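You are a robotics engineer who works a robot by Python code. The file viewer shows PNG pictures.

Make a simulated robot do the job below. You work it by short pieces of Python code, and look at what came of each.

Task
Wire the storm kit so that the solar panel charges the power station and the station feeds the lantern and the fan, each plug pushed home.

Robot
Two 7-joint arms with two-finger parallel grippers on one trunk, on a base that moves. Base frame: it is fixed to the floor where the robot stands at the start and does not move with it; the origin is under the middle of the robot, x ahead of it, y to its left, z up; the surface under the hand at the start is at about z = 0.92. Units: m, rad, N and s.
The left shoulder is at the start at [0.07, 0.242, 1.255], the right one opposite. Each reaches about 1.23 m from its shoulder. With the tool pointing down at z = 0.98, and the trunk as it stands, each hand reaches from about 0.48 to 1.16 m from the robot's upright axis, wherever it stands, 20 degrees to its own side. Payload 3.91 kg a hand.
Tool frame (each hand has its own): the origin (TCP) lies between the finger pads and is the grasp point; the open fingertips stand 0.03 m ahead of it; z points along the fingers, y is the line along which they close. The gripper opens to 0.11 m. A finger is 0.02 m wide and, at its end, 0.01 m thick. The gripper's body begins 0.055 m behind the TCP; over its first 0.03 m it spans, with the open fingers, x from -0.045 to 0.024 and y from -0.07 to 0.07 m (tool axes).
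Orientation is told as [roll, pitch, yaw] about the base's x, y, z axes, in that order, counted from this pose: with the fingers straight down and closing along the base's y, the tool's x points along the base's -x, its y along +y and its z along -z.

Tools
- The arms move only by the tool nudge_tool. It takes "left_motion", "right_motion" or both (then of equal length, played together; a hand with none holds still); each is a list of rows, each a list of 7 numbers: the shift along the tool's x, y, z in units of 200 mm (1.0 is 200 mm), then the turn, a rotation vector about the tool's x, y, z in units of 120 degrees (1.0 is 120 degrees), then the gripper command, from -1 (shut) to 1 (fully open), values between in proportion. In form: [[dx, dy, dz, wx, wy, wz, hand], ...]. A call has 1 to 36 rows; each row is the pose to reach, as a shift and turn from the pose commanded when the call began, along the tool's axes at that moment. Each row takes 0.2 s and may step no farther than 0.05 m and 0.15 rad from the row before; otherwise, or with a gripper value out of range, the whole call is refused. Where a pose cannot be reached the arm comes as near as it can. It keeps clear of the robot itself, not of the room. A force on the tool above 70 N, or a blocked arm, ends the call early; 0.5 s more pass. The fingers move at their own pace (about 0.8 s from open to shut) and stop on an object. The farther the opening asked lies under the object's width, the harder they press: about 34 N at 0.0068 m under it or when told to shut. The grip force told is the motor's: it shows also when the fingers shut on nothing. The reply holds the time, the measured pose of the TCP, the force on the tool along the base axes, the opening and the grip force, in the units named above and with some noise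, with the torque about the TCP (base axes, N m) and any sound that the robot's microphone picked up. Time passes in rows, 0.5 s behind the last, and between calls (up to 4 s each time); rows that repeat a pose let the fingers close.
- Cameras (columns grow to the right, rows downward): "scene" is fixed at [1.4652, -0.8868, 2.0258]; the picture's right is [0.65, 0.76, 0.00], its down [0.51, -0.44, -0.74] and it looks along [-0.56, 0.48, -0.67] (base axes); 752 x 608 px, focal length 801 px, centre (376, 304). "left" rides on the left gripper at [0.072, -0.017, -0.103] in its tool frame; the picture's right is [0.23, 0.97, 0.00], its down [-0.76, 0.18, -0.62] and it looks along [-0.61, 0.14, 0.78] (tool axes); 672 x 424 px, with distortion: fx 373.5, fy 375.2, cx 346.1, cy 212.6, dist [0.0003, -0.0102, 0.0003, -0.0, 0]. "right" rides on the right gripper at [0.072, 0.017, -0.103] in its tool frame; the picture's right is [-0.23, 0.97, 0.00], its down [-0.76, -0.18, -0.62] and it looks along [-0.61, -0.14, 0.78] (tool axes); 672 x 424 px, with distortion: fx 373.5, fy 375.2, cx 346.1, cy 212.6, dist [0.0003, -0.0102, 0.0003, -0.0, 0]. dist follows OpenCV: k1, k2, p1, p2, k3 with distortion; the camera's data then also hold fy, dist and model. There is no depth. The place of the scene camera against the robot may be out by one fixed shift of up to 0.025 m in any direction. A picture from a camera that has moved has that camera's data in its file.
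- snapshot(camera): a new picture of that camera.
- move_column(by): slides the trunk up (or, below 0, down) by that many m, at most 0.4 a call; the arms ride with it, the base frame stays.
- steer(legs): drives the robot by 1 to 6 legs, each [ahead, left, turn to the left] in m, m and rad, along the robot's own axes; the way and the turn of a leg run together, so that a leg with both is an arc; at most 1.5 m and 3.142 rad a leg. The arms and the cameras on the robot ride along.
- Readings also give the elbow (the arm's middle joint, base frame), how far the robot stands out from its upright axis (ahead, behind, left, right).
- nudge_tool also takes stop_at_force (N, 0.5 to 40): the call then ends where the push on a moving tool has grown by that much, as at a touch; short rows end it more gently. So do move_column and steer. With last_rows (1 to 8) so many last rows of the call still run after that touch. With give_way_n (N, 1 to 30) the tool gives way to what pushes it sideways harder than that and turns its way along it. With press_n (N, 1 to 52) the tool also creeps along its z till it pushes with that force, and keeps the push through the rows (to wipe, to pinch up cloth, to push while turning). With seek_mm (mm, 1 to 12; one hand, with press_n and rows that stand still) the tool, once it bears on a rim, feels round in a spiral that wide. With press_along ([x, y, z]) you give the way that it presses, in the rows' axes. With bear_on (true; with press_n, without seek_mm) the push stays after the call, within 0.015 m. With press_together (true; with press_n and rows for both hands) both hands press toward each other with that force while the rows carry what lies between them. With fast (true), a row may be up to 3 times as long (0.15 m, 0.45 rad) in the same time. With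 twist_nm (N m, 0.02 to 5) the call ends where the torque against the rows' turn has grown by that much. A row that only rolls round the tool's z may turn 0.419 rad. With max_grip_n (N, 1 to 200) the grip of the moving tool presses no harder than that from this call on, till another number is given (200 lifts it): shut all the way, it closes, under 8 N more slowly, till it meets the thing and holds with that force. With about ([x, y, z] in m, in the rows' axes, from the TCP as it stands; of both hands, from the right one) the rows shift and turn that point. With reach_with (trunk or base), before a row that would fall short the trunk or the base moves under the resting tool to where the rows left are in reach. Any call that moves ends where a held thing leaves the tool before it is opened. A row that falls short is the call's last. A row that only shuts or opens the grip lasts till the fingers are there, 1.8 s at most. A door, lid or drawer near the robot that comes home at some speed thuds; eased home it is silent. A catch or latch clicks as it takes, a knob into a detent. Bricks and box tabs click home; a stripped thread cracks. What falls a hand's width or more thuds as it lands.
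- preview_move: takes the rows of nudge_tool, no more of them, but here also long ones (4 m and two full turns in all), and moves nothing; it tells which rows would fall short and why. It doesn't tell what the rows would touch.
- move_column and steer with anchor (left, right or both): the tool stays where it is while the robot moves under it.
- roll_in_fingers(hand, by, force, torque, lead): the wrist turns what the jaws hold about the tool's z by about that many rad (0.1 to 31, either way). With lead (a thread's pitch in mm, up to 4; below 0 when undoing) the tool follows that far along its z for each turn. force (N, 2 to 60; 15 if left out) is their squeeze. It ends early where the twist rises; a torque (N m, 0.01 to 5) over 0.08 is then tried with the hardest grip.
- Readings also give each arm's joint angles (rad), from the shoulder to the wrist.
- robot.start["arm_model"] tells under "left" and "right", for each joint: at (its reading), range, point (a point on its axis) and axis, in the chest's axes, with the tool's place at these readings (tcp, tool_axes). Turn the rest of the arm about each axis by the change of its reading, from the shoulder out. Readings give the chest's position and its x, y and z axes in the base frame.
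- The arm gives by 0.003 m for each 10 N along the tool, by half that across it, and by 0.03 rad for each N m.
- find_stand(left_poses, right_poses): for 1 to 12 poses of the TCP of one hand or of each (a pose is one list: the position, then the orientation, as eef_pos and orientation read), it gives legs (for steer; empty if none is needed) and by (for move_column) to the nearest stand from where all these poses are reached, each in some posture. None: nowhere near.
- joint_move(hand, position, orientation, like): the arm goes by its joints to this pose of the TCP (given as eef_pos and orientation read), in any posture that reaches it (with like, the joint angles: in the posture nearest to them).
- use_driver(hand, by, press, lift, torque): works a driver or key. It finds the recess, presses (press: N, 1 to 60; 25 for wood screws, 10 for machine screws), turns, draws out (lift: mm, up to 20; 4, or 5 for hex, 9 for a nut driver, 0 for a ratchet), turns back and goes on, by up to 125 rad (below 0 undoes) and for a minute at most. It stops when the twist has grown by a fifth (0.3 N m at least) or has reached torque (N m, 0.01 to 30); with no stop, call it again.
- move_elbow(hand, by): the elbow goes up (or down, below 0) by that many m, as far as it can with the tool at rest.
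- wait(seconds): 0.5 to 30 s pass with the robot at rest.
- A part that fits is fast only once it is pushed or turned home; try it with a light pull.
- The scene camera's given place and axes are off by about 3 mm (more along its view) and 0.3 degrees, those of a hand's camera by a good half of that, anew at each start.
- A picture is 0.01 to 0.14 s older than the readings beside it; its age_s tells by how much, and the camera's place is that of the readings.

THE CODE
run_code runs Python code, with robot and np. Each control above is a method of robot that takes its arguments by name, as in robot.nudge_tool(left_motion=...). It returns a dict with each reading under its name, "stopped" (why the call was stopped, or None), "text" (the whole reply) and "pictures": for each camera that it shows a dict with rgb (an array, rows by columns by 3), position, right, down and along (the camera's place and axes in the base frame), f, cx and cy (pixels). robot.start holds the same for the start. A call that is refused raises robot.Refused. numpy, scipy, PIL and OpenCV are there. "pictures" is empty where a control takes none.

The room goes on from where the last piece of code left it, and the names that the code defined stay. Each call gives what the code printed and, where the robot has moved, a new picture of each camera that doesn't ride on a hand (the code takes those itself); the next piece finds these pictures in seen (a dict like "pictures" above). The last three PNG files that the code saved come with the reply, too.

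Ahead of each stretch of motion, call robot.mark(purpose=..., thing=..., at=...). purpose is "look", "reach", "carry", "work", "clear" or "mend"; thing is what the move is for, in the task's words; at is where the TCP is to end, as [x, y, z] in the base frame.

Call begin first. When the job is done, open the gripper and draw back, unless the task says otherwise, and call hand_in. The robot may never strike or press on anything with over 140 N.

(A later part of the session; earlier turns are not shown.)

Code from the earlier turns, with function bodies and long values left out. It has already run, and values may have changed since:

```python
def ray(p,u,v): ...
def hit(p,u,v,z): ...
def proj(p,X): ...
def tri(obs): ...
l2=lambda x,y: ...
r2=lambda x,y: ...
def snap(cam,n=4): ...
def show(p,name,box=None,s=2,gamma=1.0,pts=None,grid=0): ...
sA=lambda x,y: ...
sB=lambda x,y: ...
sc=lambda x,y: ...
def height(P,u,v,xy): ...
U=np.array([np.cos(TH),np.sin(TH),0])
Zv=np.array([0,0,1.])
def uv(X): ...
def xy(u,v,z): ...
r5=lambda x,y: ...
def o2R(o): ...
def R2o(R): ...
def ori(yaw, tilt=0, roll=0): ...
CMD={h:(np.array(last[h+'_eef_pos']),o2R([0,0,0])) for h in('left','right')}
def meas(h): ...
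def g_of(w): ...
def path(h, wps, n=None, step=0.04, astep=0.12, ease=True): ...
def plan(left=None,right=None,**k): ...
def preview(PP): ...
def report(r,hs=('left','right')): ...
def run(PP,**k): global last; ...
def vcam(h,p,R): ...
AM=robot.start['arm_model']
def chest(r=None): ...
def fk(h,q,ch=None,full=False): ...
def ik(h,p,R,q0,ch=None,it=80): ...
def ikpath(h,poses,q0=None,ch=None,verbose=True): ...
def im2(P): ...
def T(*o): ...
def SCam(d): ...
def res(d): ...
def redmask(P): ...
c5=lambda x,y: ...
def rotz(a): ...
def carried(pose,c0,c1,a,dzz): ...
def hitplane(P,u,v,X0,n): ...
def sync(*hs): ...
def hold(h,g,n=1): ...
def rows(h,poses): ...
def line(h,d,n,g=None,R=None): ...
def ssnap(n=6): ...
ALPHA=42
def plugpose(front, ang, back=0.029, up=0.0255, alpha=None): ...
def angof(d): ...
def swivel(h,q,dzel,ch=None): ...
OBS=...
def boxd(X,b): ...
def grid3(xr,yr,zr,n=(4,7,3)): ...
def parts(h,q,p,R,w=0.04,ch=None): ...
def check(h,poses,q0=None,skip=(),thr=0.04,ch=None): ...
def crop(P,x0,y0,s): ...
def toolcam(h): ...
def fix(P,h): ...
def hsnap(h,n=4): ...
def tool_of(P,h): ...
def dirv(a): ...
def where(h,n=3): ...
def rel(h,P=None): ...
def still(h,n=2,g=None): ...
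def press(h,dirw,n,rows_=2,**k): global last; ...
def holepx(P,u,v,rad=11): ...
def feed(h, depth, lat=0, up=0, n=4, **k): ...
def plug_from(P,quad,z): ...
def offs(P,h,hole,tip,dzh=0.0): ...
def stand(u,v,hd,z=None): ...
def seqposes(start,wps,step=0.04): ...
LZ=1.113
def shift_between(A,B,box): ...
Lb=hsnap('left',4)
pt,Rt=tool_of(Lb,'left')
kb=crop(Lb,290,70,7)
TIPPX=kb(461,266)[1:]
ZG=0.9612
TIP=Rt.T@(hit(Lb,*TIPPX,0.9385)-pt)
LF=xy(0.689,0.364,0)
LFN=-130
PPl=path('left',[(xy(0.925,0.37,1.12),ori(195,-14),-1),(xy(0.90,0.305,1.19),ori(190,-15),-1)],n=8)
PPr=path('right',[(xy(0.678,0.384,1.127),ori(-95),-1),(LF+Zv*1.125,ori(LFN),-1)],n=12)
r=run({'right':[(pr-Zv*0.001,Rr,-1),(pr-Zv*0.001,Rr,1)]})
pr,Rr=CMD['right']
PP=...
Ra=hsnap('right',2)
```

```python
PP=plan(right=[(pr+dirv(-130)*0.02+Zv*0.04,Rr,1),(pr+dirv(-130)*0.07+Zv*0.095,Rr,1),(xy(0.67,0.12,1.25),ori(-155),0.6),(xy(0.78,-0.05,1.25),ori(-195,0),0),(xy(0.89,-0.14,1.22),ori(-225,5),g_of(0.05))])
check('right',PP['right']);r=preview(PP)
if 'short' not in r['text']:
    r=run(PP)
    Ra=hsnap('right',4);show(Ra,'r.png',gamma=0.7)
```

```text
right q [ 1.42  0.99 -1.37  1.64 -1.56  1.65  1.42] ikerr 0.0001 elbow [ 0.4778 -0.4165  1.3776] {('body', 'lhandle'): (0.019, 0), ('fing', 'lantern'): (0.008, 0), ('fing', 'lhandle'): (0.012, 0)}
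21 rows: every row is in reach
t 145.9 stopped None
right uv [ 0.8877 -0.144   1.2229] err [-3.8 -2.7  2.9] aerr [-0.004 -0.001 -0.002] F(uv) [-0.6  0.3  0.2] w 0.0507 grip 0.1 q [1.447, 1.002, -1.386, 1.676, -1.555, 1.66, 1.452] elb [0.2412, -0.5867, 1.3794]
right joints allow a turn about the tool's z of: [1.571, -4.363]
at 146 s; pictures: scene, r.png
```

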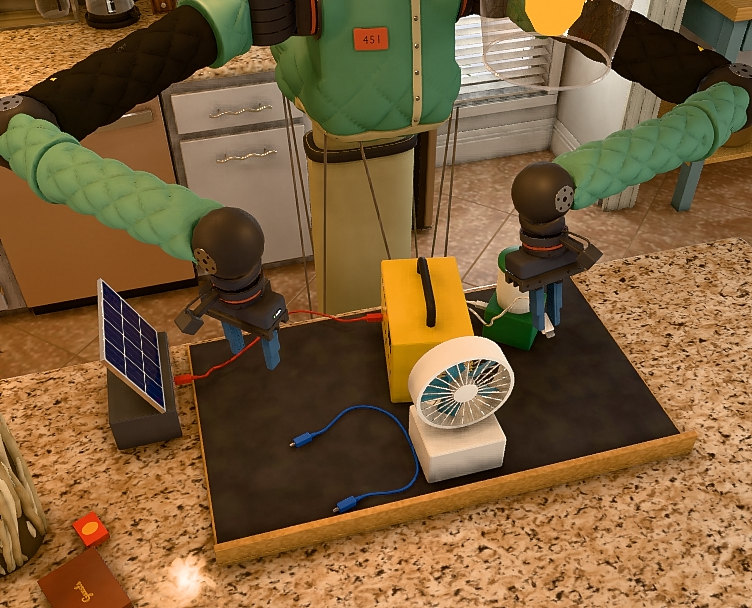

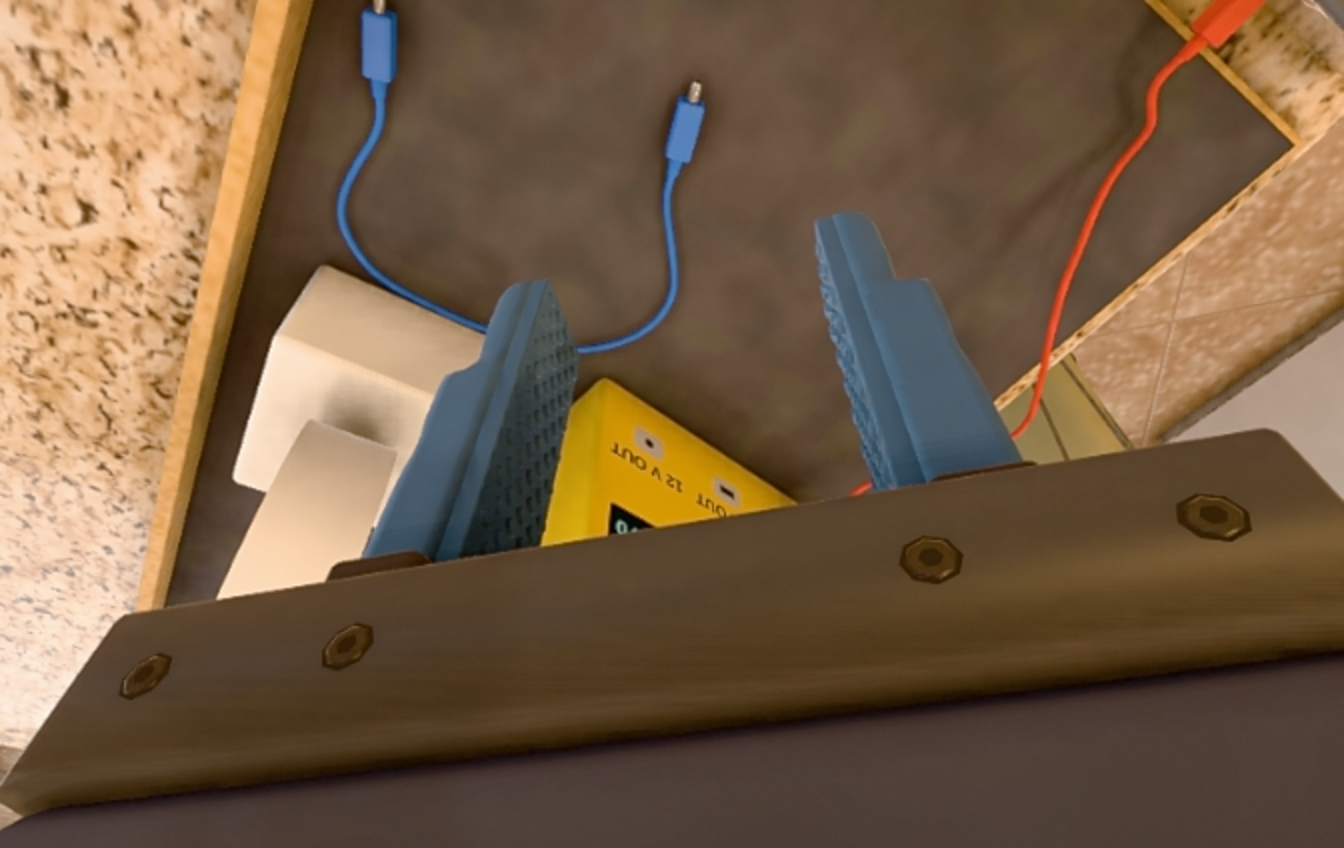

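```python
RW=Ra
SA=78.9;d=dirv(SA);Rs=ori(SA+180,-ALPHA)
SOCK=xy(0.6988,0.1062,0.9715)
goal=SOCK-d*0.02-Rs@TIP;goal[2]=ZG+0.034;print(uv(goal))
sync('left')
W1=[(xy(0.80,0.28,1.255),ori(186,-22),-1),(xy(0.68,0.262,1.29),ori(182,-26),-1),(xy(0.565,0.235,1.255),ori(180,-26),-1),(xy(0.525,0.15,1.16),ori(185,-26),-1),(xy(0.55,0.06,1.085),ori(205,-32),-1)]
W2=[(xy(0.63,0.025,1.05),ori(240,-40),-1),(goal-d*0.012+Zv*0.012-U*0.008,ori(256,-ALPHA),-1),(goal,Rs,-1)]
PP=plan(left=W1+W2,step=0.042)
check('left',PP['left']+[(goal+d*0.034,Rs)],thr=0.05);preview({'left':PP['left']+[(goal+d*0.036,Rs,-1)]})
```

```text
[0.6875 0.047  0.9952]
left q [ 1.37 -0.05 -1.89  1.53 -1.85  1.98  2.97] ikerr 0.0203 elbow [0.6828 0.4305 1.295 ] {('fing', 'station'): (-0.0, 26), ('fore', 'handle'): (0.035, 26), ('body', 'station'): (0.046, 26), ('cam', 'station'): (0.042, 26)}
27 rows: every row is in reach
at 146 s; pictures: scene
```

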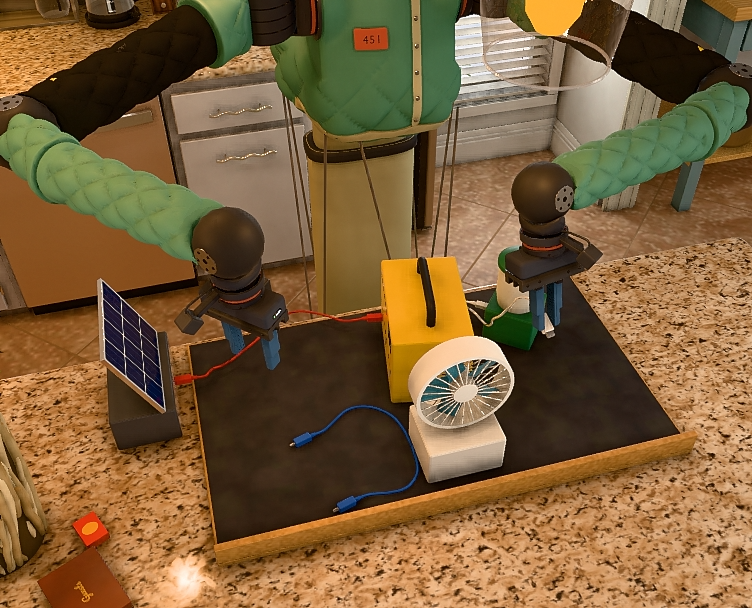

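```python
def family(h,p,R,q0,ch,n=40):
    q,e=ik(h,p,R,q0,ch);out=[]
    for sgn in(1,-1):
        qq=q.copy();nprev=None
        for k in range(n):
            _,_,pts,axs=fk(h,qq,ch,True);J=np.vstack([np.cross(axs,p-pts).T,axs.T]);nv=np.linalg.svd(J)[2][-1]
            if nprev is None: nv=nv*sgn*np.sign(nv[2])
            elif nv@nprev<0: nv=-nv
            nprev=nv;qq,e=ik(h,p,R,qq+nv*0.06,ch,it=15)
            if e<1e-3: out.append(qq.copy())
    return out
pin=goal+d*0.03
for st in((0.08,0.25,0),(0.08,0.05,0),(0.0,0.1,0),(0.0,0.0,0),(0.08,-0.05,0),(0.08,0.1,-15),(0.0,0.05,-15),(0.08,0.1,15),(0.04,0.0,20)):
    ch=stand(*st);best=None
    for q in family('left',pin,Rs,[1.4,0,-1.9,1.6,-1.9,1.85,2.8],ch,20):
        lim=np.array(AM['left']['range']);m=np.minimum(q-lim[:,0],lim[:,1]-q).min()
        X,rad=parts('left',q,pin,Rs,ch=ch)['fore'];cl=min(boxd(X,OBS[o]).min()-rad for o in('station','handle','lantern','lhandle'))
        if cl>0.03 and(best is None or m>best[0]): best=(round(m,2),np.round(q,2),uv(fk('left',q,ch,True)[2][3]),round(cl,3))
    print(st,best)
```

```text
(0.08, 0.25, 0) None
(0.08, 0.05, 0) None
(0.0, 0.1, 0) (np.float64(0.1), array([ 1.47,  0.18, -1.98,  1.64, -1.89,  1.86,  2.9 ]), array([0.6044, 0.4025, 1.3445]), np.float64(0.061))
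(0.0, 0.0, 0) (np.float64(0.13), array([ 1.5 ,  0.35, -2.03,  1.76, -1.94,  1.82,  2.87]), array([0.5881, 0.3917, 1.3612]), np.float64(0.07))
(0.08, -0.05, 0) (np.float64(0.04), array([ 1.43,  0.48, -1.98,  1.98, -2.02,  1.91,  2.96]), array([0.6383, 0.4114, 1.3324]), np.float64(0.055))
(0.08, 0.1, -15) None
(0.0, 0.05, -15) (np.float64(0.04), array([ 1.37,  0.61, -1.87,  1.86, -1.99,  1.95,  2.96]), array([0.6392, 0.4193, 1.3129]), np.float64(0.046))
(0.08, 0.1, 15) (np.float64(0.08), array([ 1.44, -0.08, -1.98,  1.66, -1.91,  1.91,  2.92]), array([0.6179, 0.4111, 1.3288]), np.float64(0.054))
(0.04, 0.0, 20) (np.float64(0.21), array([ 1.5 , -0.04, -2.04,  1.65, -1.95,  1.8 ,  2.79]), array([0.5472, 0.3823, 1.361 ]), np.float64(0.073))
at 146 s; pictures: none, as the robot has not moved
```

```python
robot.mark(purpose='carry',thing='wide white plug to the power station USB OUT socket',at=list(goal))
r=robot.steer(legs=[[-0.0795,-0.221,0.355]],anchor='left');last=r;sync('left','right');report(r);print(r['robot x, y, heading'],uv(r['chest position']))
PP=plan(left=W1+W2,step=0.042)
check('left',PP['left']+[(goal+d*0.034,Rs)],thr=0.05);preview({'left':PP['left']+[(goal+d*0.036,Rs,-1)]})
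```

```text
t 151.4 stopped None
left uv [0.9003 0.3018 1.1886] err [0. 0. 0.] aerr [ 0.009 -0.004  0.006] F(uv) [-1.1  0.3 -1. ] w 0.0166 grip 33.8 q [1.449, 0.379, -1.454, 1.494, -1.915, 1.478, 0.939] elb [0.6631, 0.3547, 1.3554]
right uv [ 0.9338 -0.07    1.2228] err [0. 0. 0.] aerr [0. 0. 0.] F(uv) [-0.4  0.2 -0.7] w 0.0507 grip 0.0 q [1.447, 1.0, -1.386, 1.676, -1.553, 1.662, 1.456] elb [0.3736, -0.7088, 1.3778]

[0.0461, 0.0021, -0.092] [0.0568 0.0228 1.4139]
left q [ 1.37 -0.02 -1.89  1.63 -2.09  1.95  2.73] ikerr 0.0 elbow [0.5383 0.4132 1.2916] {('fing', 'station'): (-0.0, 26), ('fore', 'handle'): (0.041, 26), ('body', 'station'): (0.046, 26), ('cam', 'station'): (0.042, 26)}
27 rows: every row is in reach
at 151 s; pictures: scene
```

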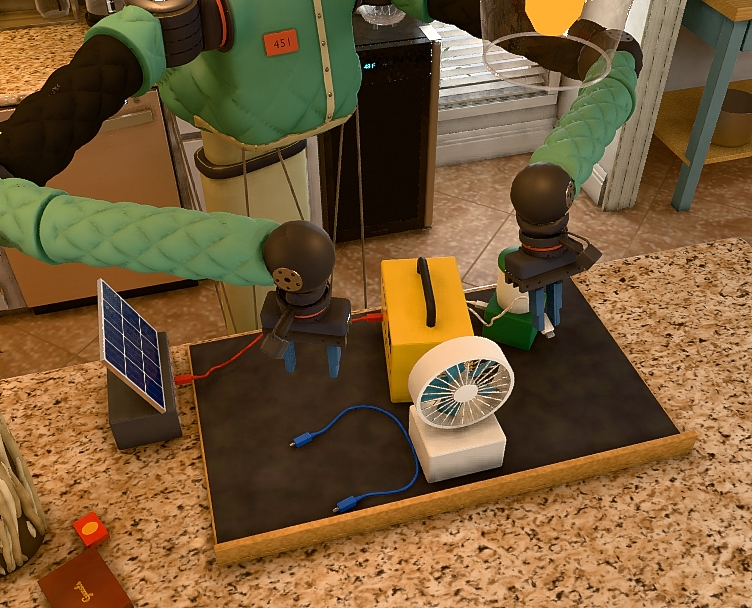

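```python
PP=plan(left=W1,step=0.04)
check('left',PP['left'],thr=0.05)
r=run(PP)
Sx=ssnap(4);show(Sx,'s.png',(280,180,560,400),5,0.8)
La=hsnap('left',2);show(La,'l.png',gamma=0.7)
```

```text
left q [ 1.23  0.21 -1.68  2.22 -2.45  1.9   2.01] ikerr 0.0 elbow [0.4762 0.5174 1.2271] {('fing', 'station'): (0.037, 15)}
t 156.1 stopped None
left uv [0.5502 0.0588 1.083 ] err [-0.3 -1.2 -2. ] aerr [ 0.011 -0.003  0.008] F(uv) [ 0.1 -0.4 -0.6] w 0.0166 grip 33.8 q [1.447, 0.161, -1.852, 2.236, -2.307, 1.763, 2.201] elb [0.6788, 0.2398, 1.3356]
left joints allow a turn about the tool's z of: [4.189, -1.047]
at 156 s; pictures: scene, s.png, l.png
```

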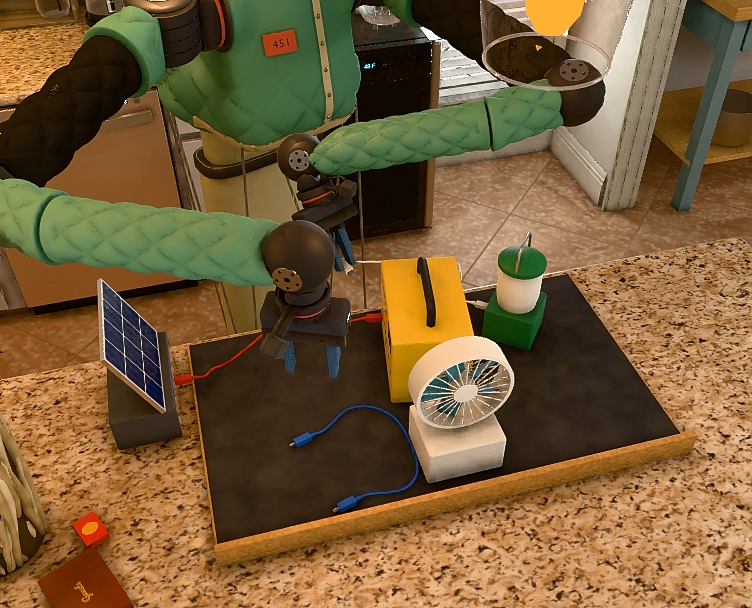

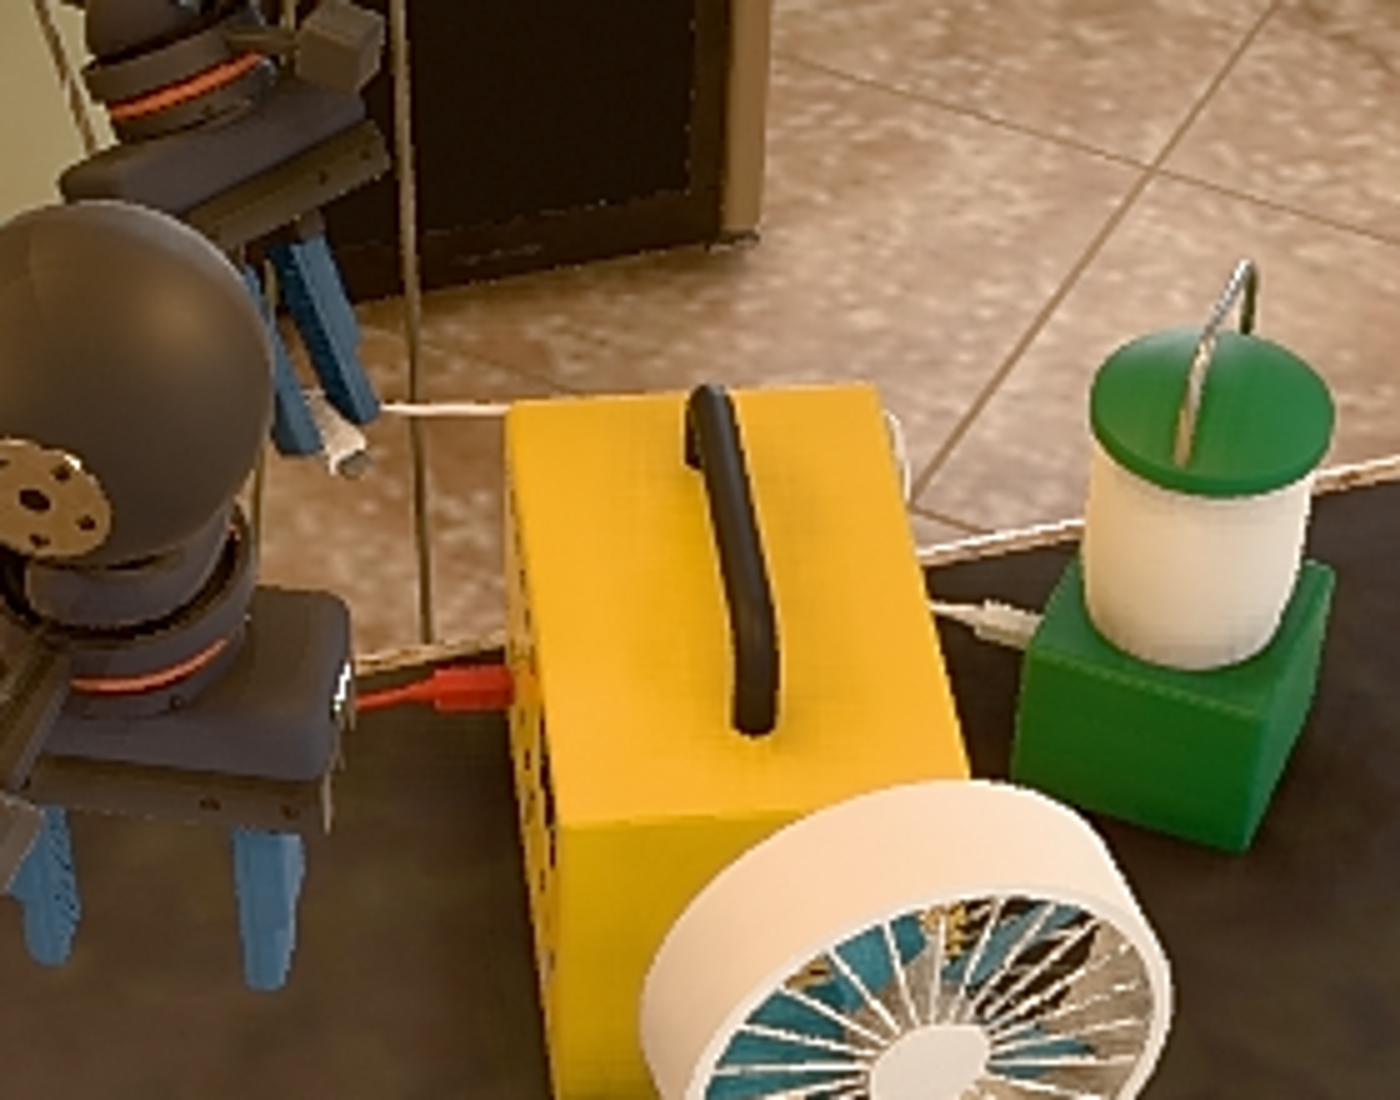

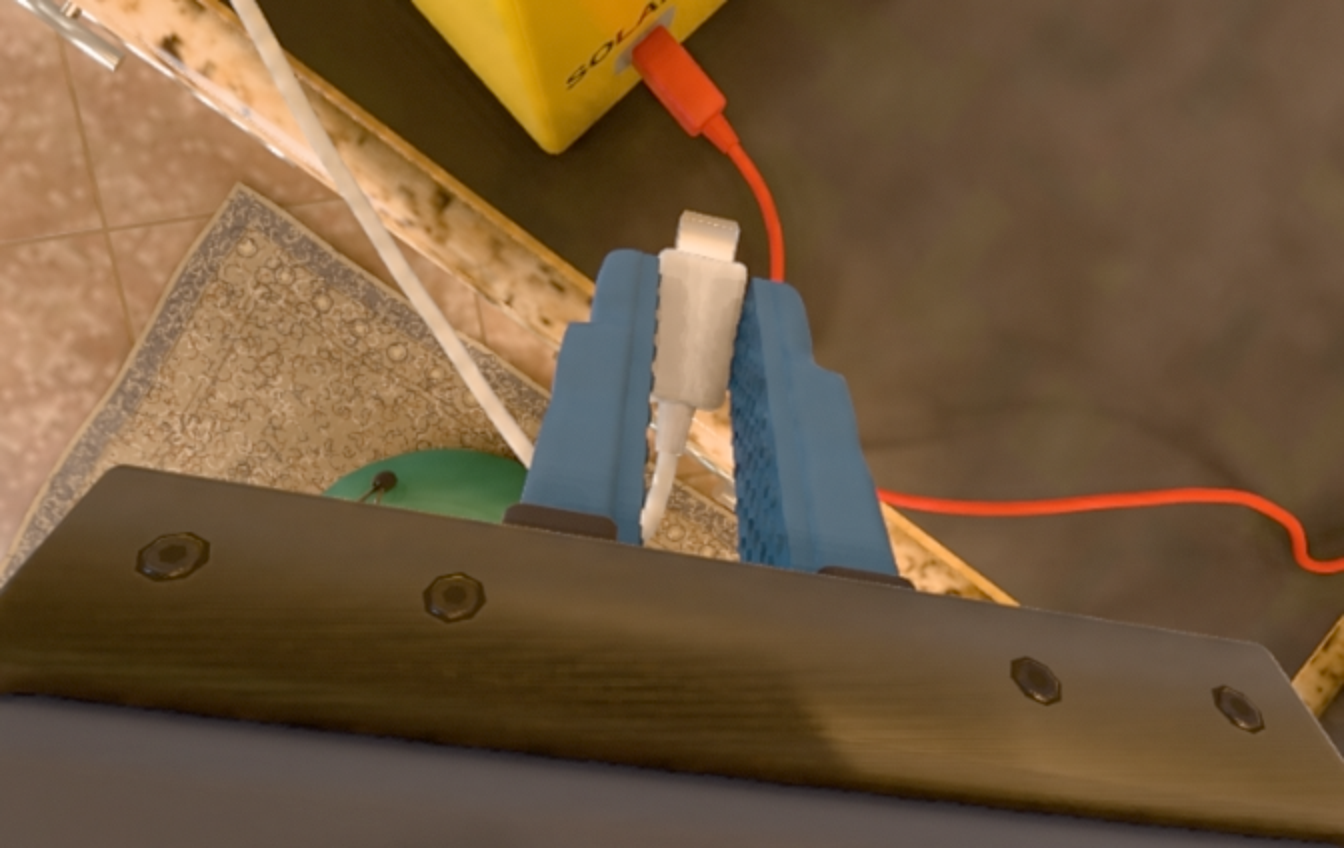

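```python
sync('left')
PP=plan(left=[(xy(0.60,0.04,1.058),ori(228,-38),-1),(xy(0.655,0.036,1.025),ori(252,-ALPHA),-1)],step=0.03)
r=run(PP)
if np.linalg.norm(r['left_force'])<2.5 and not r['stopped']:
    sync('left')
    r=run(plan(left=[(goal,Rs,-1)],step=0.015),stop_at_force=4)
Lc=hsnap('left',5);pt,Rt=tool_of(Lc,'left');print(uv(pt),uv(pt+Rt@TIP))
show(Lc,'l.png',gamma=0.7);show(Lc,'l2.png',(290,20,420,170),8,0.7,grid=10,pts=proj(Lc,[pt+Rt@TIP,SOCK]))
```

```text
t 158.5 stopped None
left uv [0.6555 0.0363 1.0254] err [0.6 0.  0.4] aerr [-0.003  0.004 -0.003] F(uv) [ 0.2  0.5 -0.2] w 0.0166 grip 33.3 q [1.534, -0.105, -2.011, 1.756, -1.936, 1.845, 2.824] elb [0.6621, 0.0966, 1.3805]
left joints allow a turn about the tool's z of: [5.76, -0.175]
t 160.8 stopped None
left uv [0.6861 0.0475 0.9961] err [-1.1  1.1  0.9] aerr [-0.005  0.001  0.   ] F(uv) [-1.9  2.3  0.5] w 0.0166 grip 33.9 q [1.496, -0.112, -2.026, 1.634, -1.915, 1.826, 2.845] elb [0.6573, 0.0956, 1.3613]
left joints allow a turn about the tool's z of: [5.76, -0.175]
[0.6863 0.0476 0.9959] [0.6939 0.0869 0.9728]
at 161 s; pictures: scene, l.png, l2.png
```

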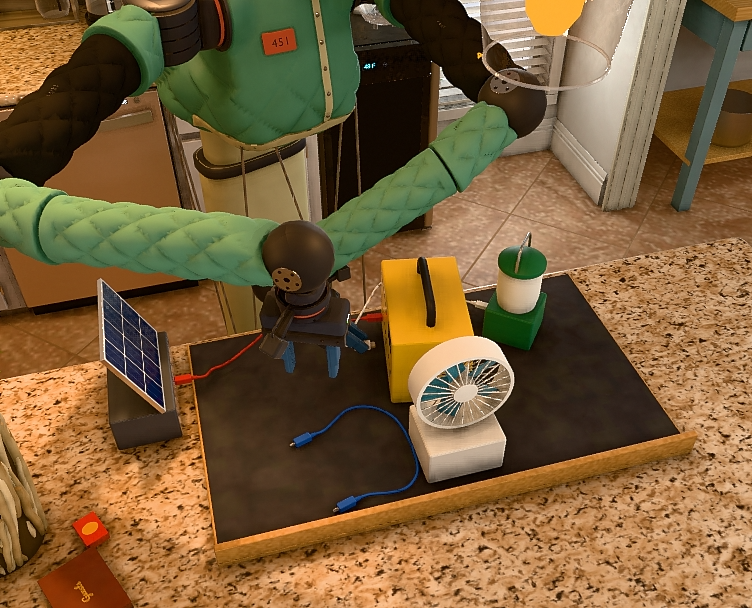

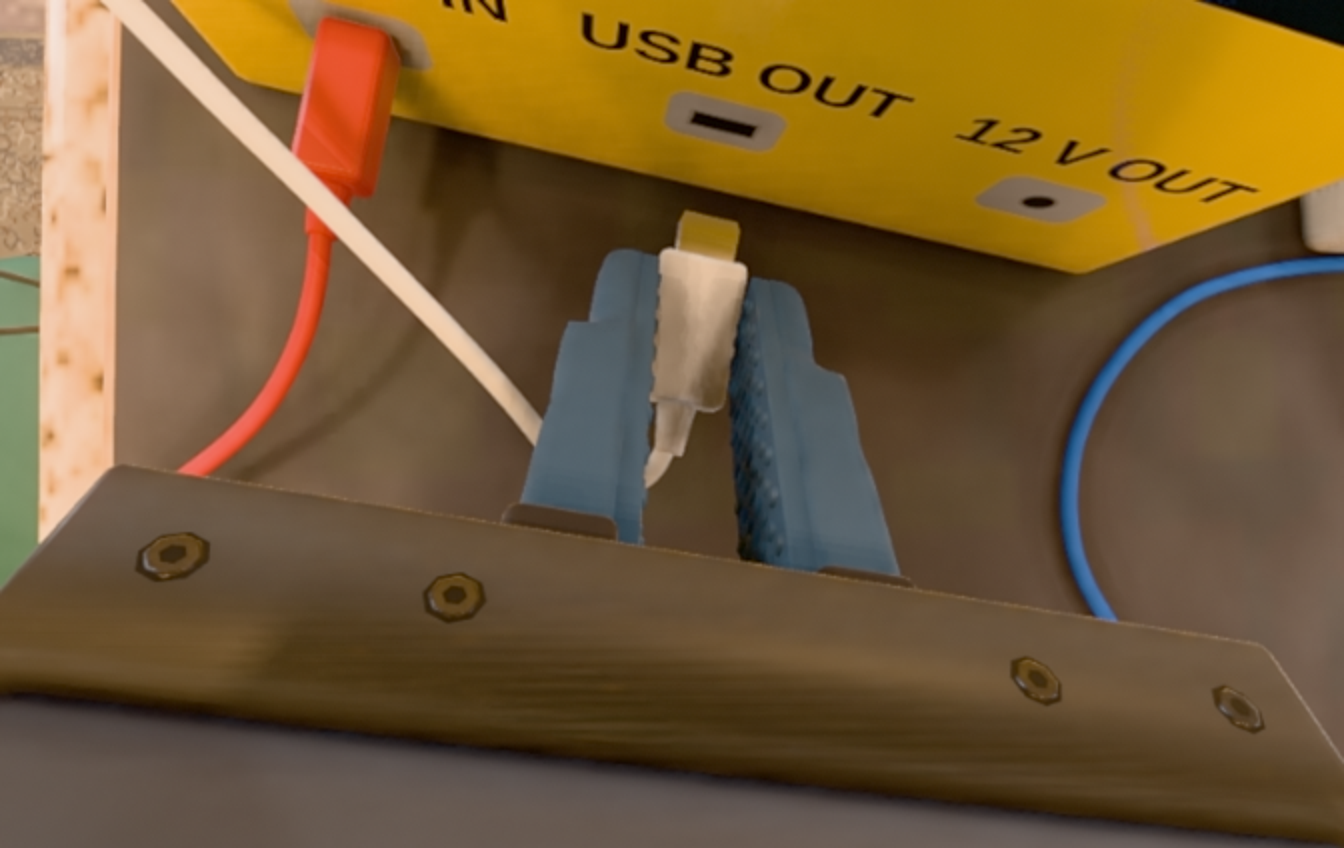

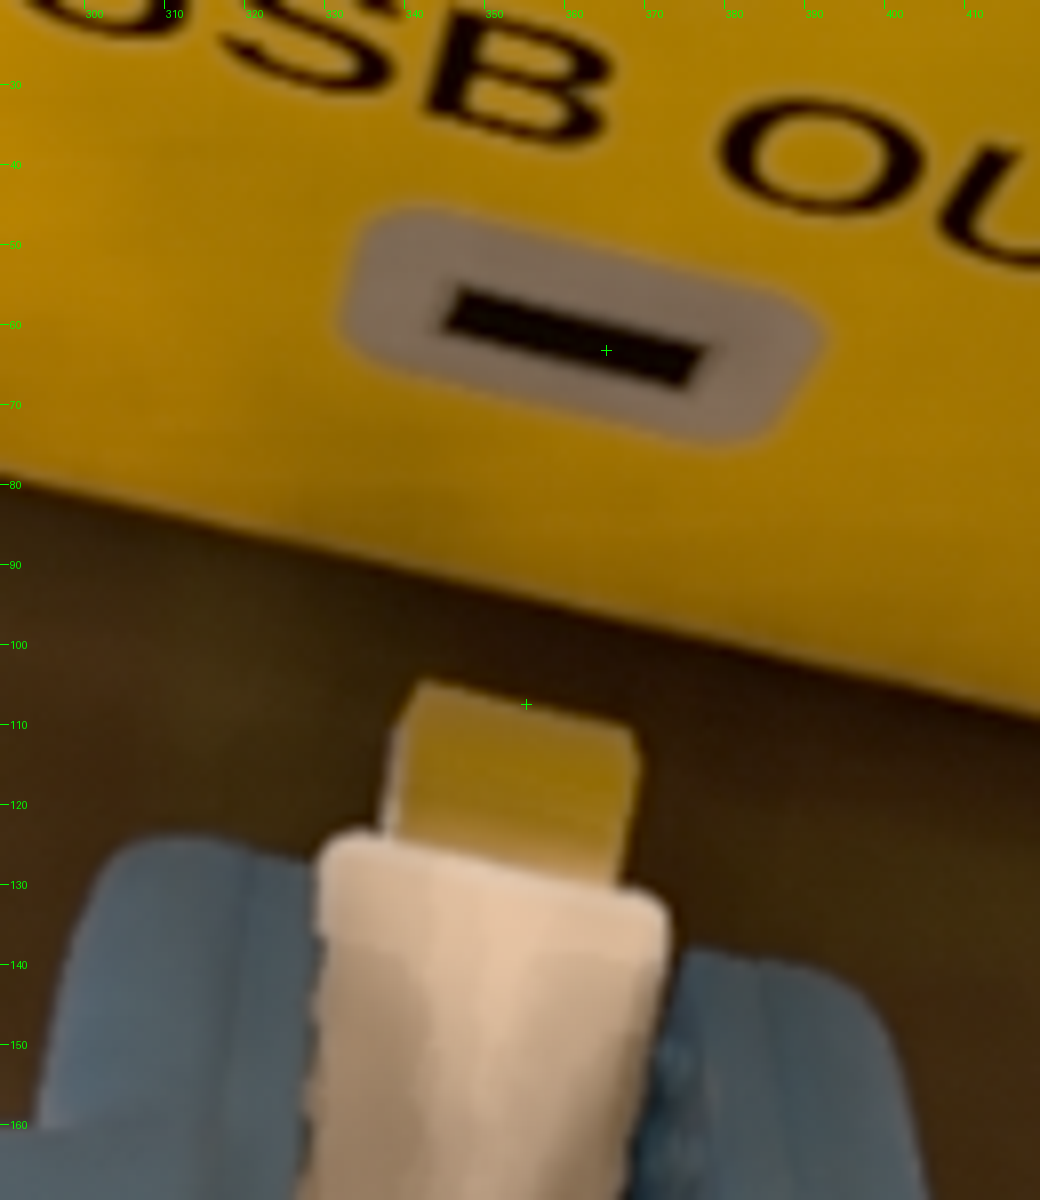

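```python
kc=crop(Lc,290,20,8)
e1,e2=[hit(*q,0.9305) for q in(im2(Lc)(400,117),im2(Lc)(1065,272))];print(angof(e2-e1)+90)
nrm=np.cross(Zv,e2-e1);nrm/=np.linalg.norm(nrm)
print('hole',uv(hitplane(*kc(575,338),hit(*kc(520,599),0.9305),nrm)))
zt=(pt+Rt@TIP)[2];print('plug front dir',angof(hit(*kc(630,890),zt+.004)-hit(*kc(385,833),zt+.004))+90,'side',angof(hit(*kc(668,930),zt+.004)-hit(*im2(Lc)(727,400),zt+.004)),'tool',angof(Rt[:,2]),'roll',np.degrees(Rt[2,1]),'tilt',np.degrees(np.arccos(-Rt[2,2])))
TIPPX=kc(527,703)[1:]
gap,lat=offs(Lc,'left',kc(575,338)[1:],TIPPX,0.0005)
S12=hit(*im2(Lc)(1038,202),0.9722);print('12V',uv(S12))
robot.mark(purpose='work',thing='wide white plug into the power station USB OUT socket',at=list(pt+d*(gap+0.009)+Rt[:,1]*lat))
p0,R_=CMD['left']
r=run(plan(left=[(p0+d*(gap-0.004)+R_[:,1]*lat-Zv*0.0006,R_,-1)],n=4))
Ld=hsnap('left',4);pt,Rt=tool_of(Ld,'left');print(uv(pt));show(Ld,'l2.png',(310,70,400,150),11,0.7,grid=10)
```

```text
78.77057298700865
hole [0.6979 0.1085 0.9678]
plug front dir 78.05969803765025 side 79.73134801486135 tool 78.51582245376535 roll 0.23696714425651608 tilt 41.5537330606758
gap 19.2 lat(y) -0.9 mm
12V [0.7681 0.0923 0.9722]
t 162.5 stopped None
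left uv [0.6892 0.0632 0.9943] err [ 0.2  1.3 -0.3] aerr [-0.003  0.    -0.001] F(uv) [-0.7 -0.3  1. ] w 0.0166 grip 34.0 q [1.501, -0.089, -2.032, 1.648, -1.923, 1.817, 2.838] elb [0.6623, 0.1073, 1.3622]
left joints allow a turn about the tool's z of: [5.76, -0.175]
[0.6885 0.0632 0.9937]
at 163 s; pictures: scene, l2.png
```

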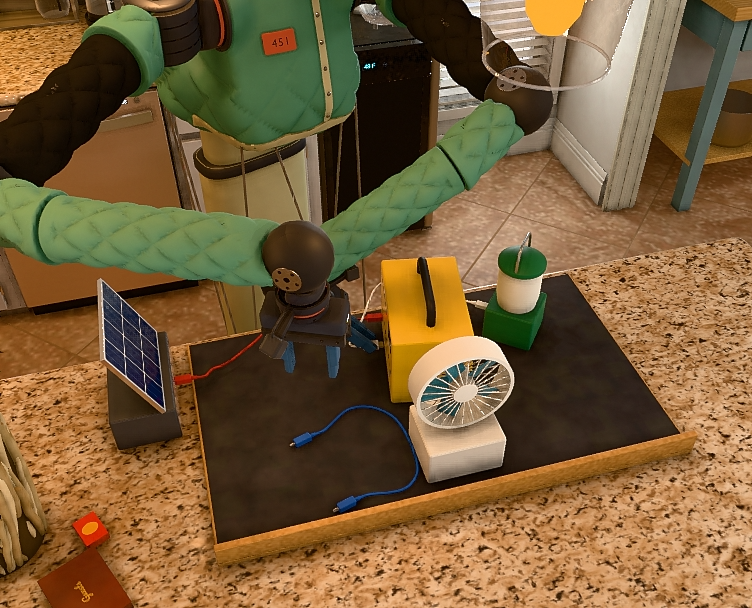

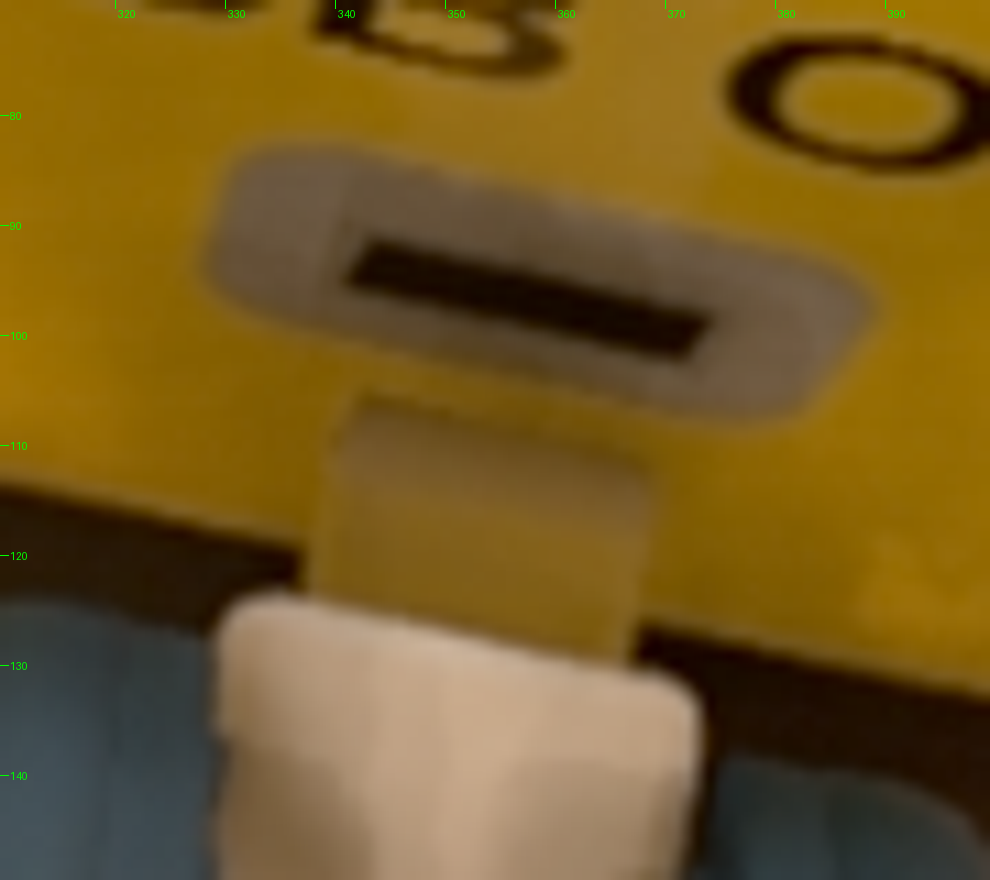

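```python
kd=crop(Ld,310,70,11)
gap,lat=offs(Ld,'left',kd(529,299)[1:],TIPPX,0.001)
r=feed('left',gap+0.004,lat=lat*0.8,up=0.001)
Le=hsnap('left',3);print(uv(tool_of(Le,'left')[0]));show(Le,'l2.png',(310,70,400,150),11,0.7,grid=10)
```

```text
gap 4.2 lat(y) 0.0 mm
t 163.8 stopped None
left uv [0.6917 0.0686 0.996 ] err [-0.1 -1.5  0.4] aerr [-0.006  0.004 -0.002] F(uv) [-0.4 -3.3  0.2] w 0.0166 grip 33.6 q [1.504, -0.077, -2.032, 1.655, -1.925, 1.813, 2.831] elb [0.6625, 0.1149, 1.3669]
left joints allow a turn about the tool's z of: [5.76, -0.175]
axial 3.3 side(y) 0.2 up 0.2
[0.6896 0.07   0.9957]
at 164 s; pictures: scene, l2.png
```

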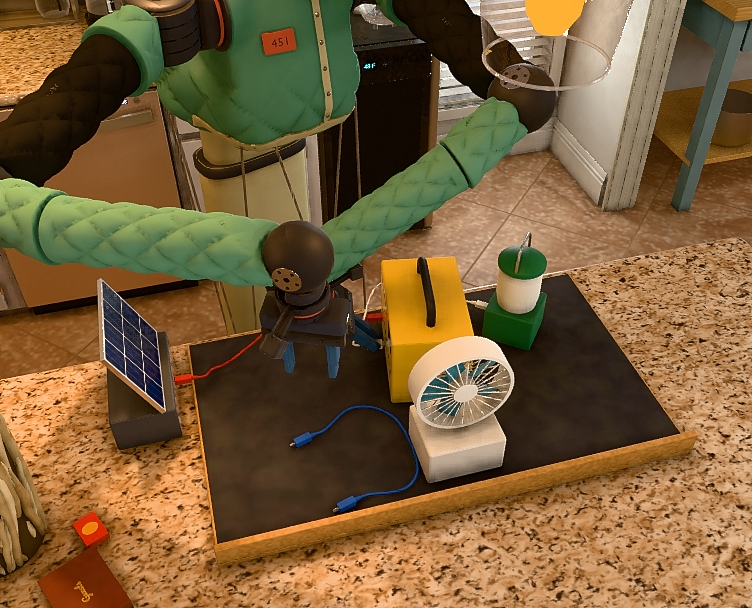

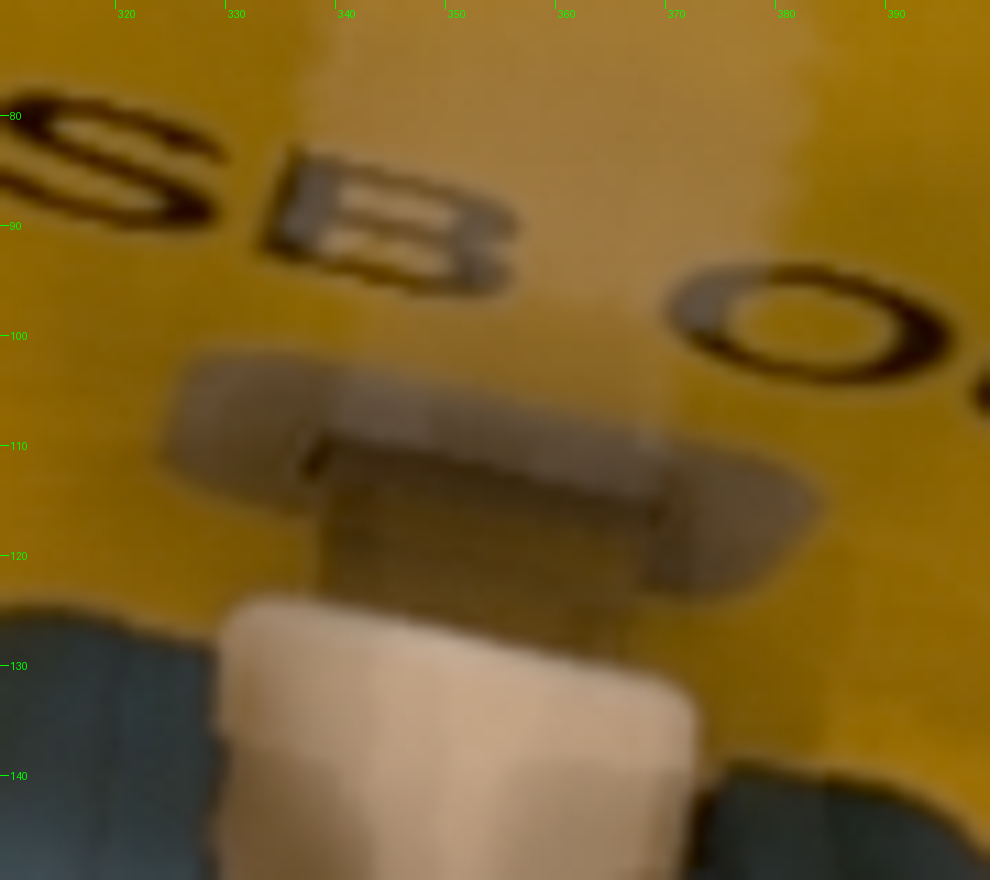

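```python
r=feed('left',0.0112,n=5)
Lf=hsnap('left',3);print(uv(tool_of(Lf,'left')[0]));show(Lf,'l2.png',(310,70,400,150),11,0.7,grid=10)
```

```text
t 165.4 stopped None
left uv [0.6908 0.0772 0.9955] err [-3.9 -2.5 -0.1] aerr [-0.011  0.007 -0.005] F(uv) [ -2.3 -17.7  -1.9] w 0.0166 grip 33.8 q [1.508, -0.059, -2.032, 1.665, -1.929, 1.803, 2.824] elb [0.6672, 0.1243, 1.3663]
left joints allow a turn about the tool's z of: [5.76, -0.175] | heard: snap
axial 17.8 side(y) 1.1 up -1.9
[0.6909 0.0769 0.9949]
at 165 s; pictures: scene, l2.png
```

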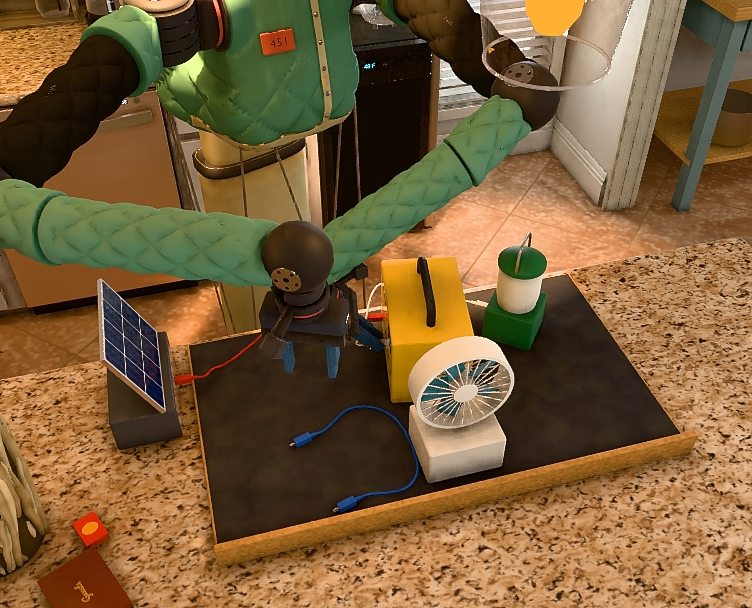

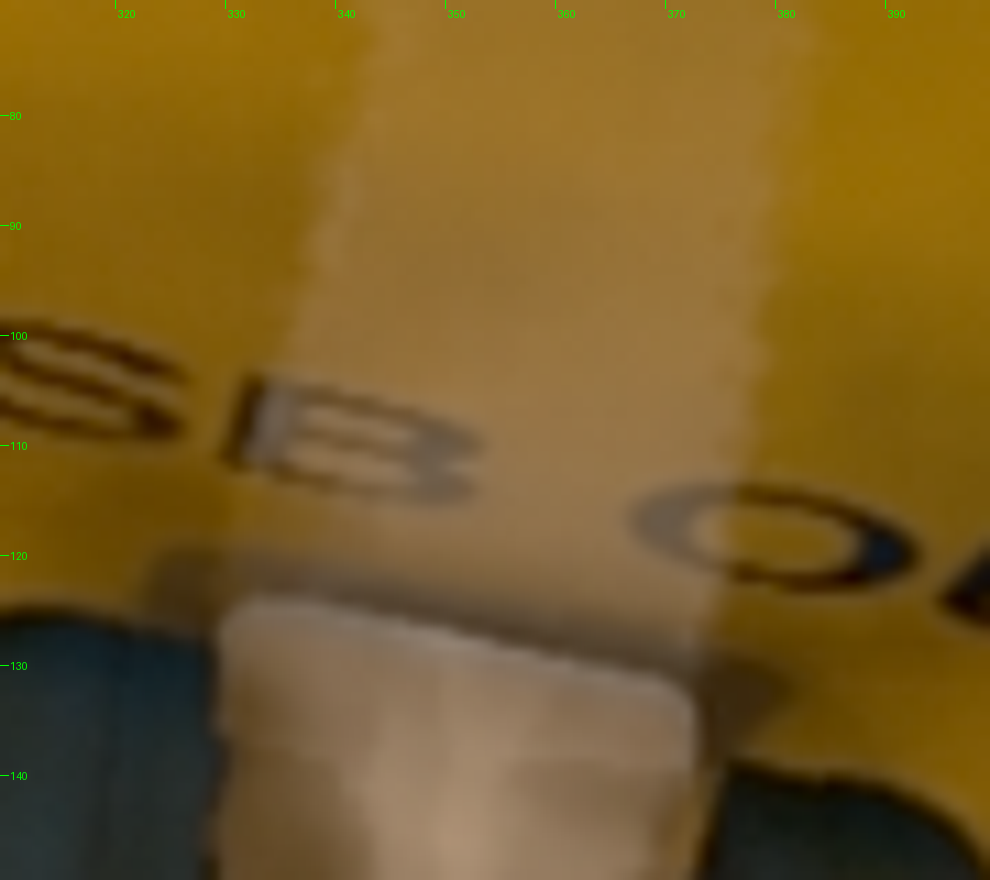

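```python
r=feed('left',-0.0056,n=3)
Lg=hsnap('left',3);print(shift_between(Lf,Lg,(366,108,398,126)));show(Lg,'l2.png',(310,70,400,150),11,0.7,grid=10)
Rx=hsnap('right',3);show(Rx,'r.png',gamma=0.7)
```

```text
t 166.5 stopped None
left uv [0.6928 0.0757 0.9961] err [ 0.6 -0.2  0.5] aerr [0.002 0.001 0.   ] F(uv) [-2.7 -1.7  3. ] w 0.0166 grip 33.9 q [1.506, -0.072, -2.035, 1.653, -1.927, 1.815, 2.826] elb [0.6629, 0.12, 1.3657]
left joints allow a turn about the tool's z of: [5.76, -0.175]
axial 2.2 side(y) -2.3 up 3.0
(array([ 0., -1.]), 0.98)
at 167 s; pictures: scene, l2.png, r.png
```

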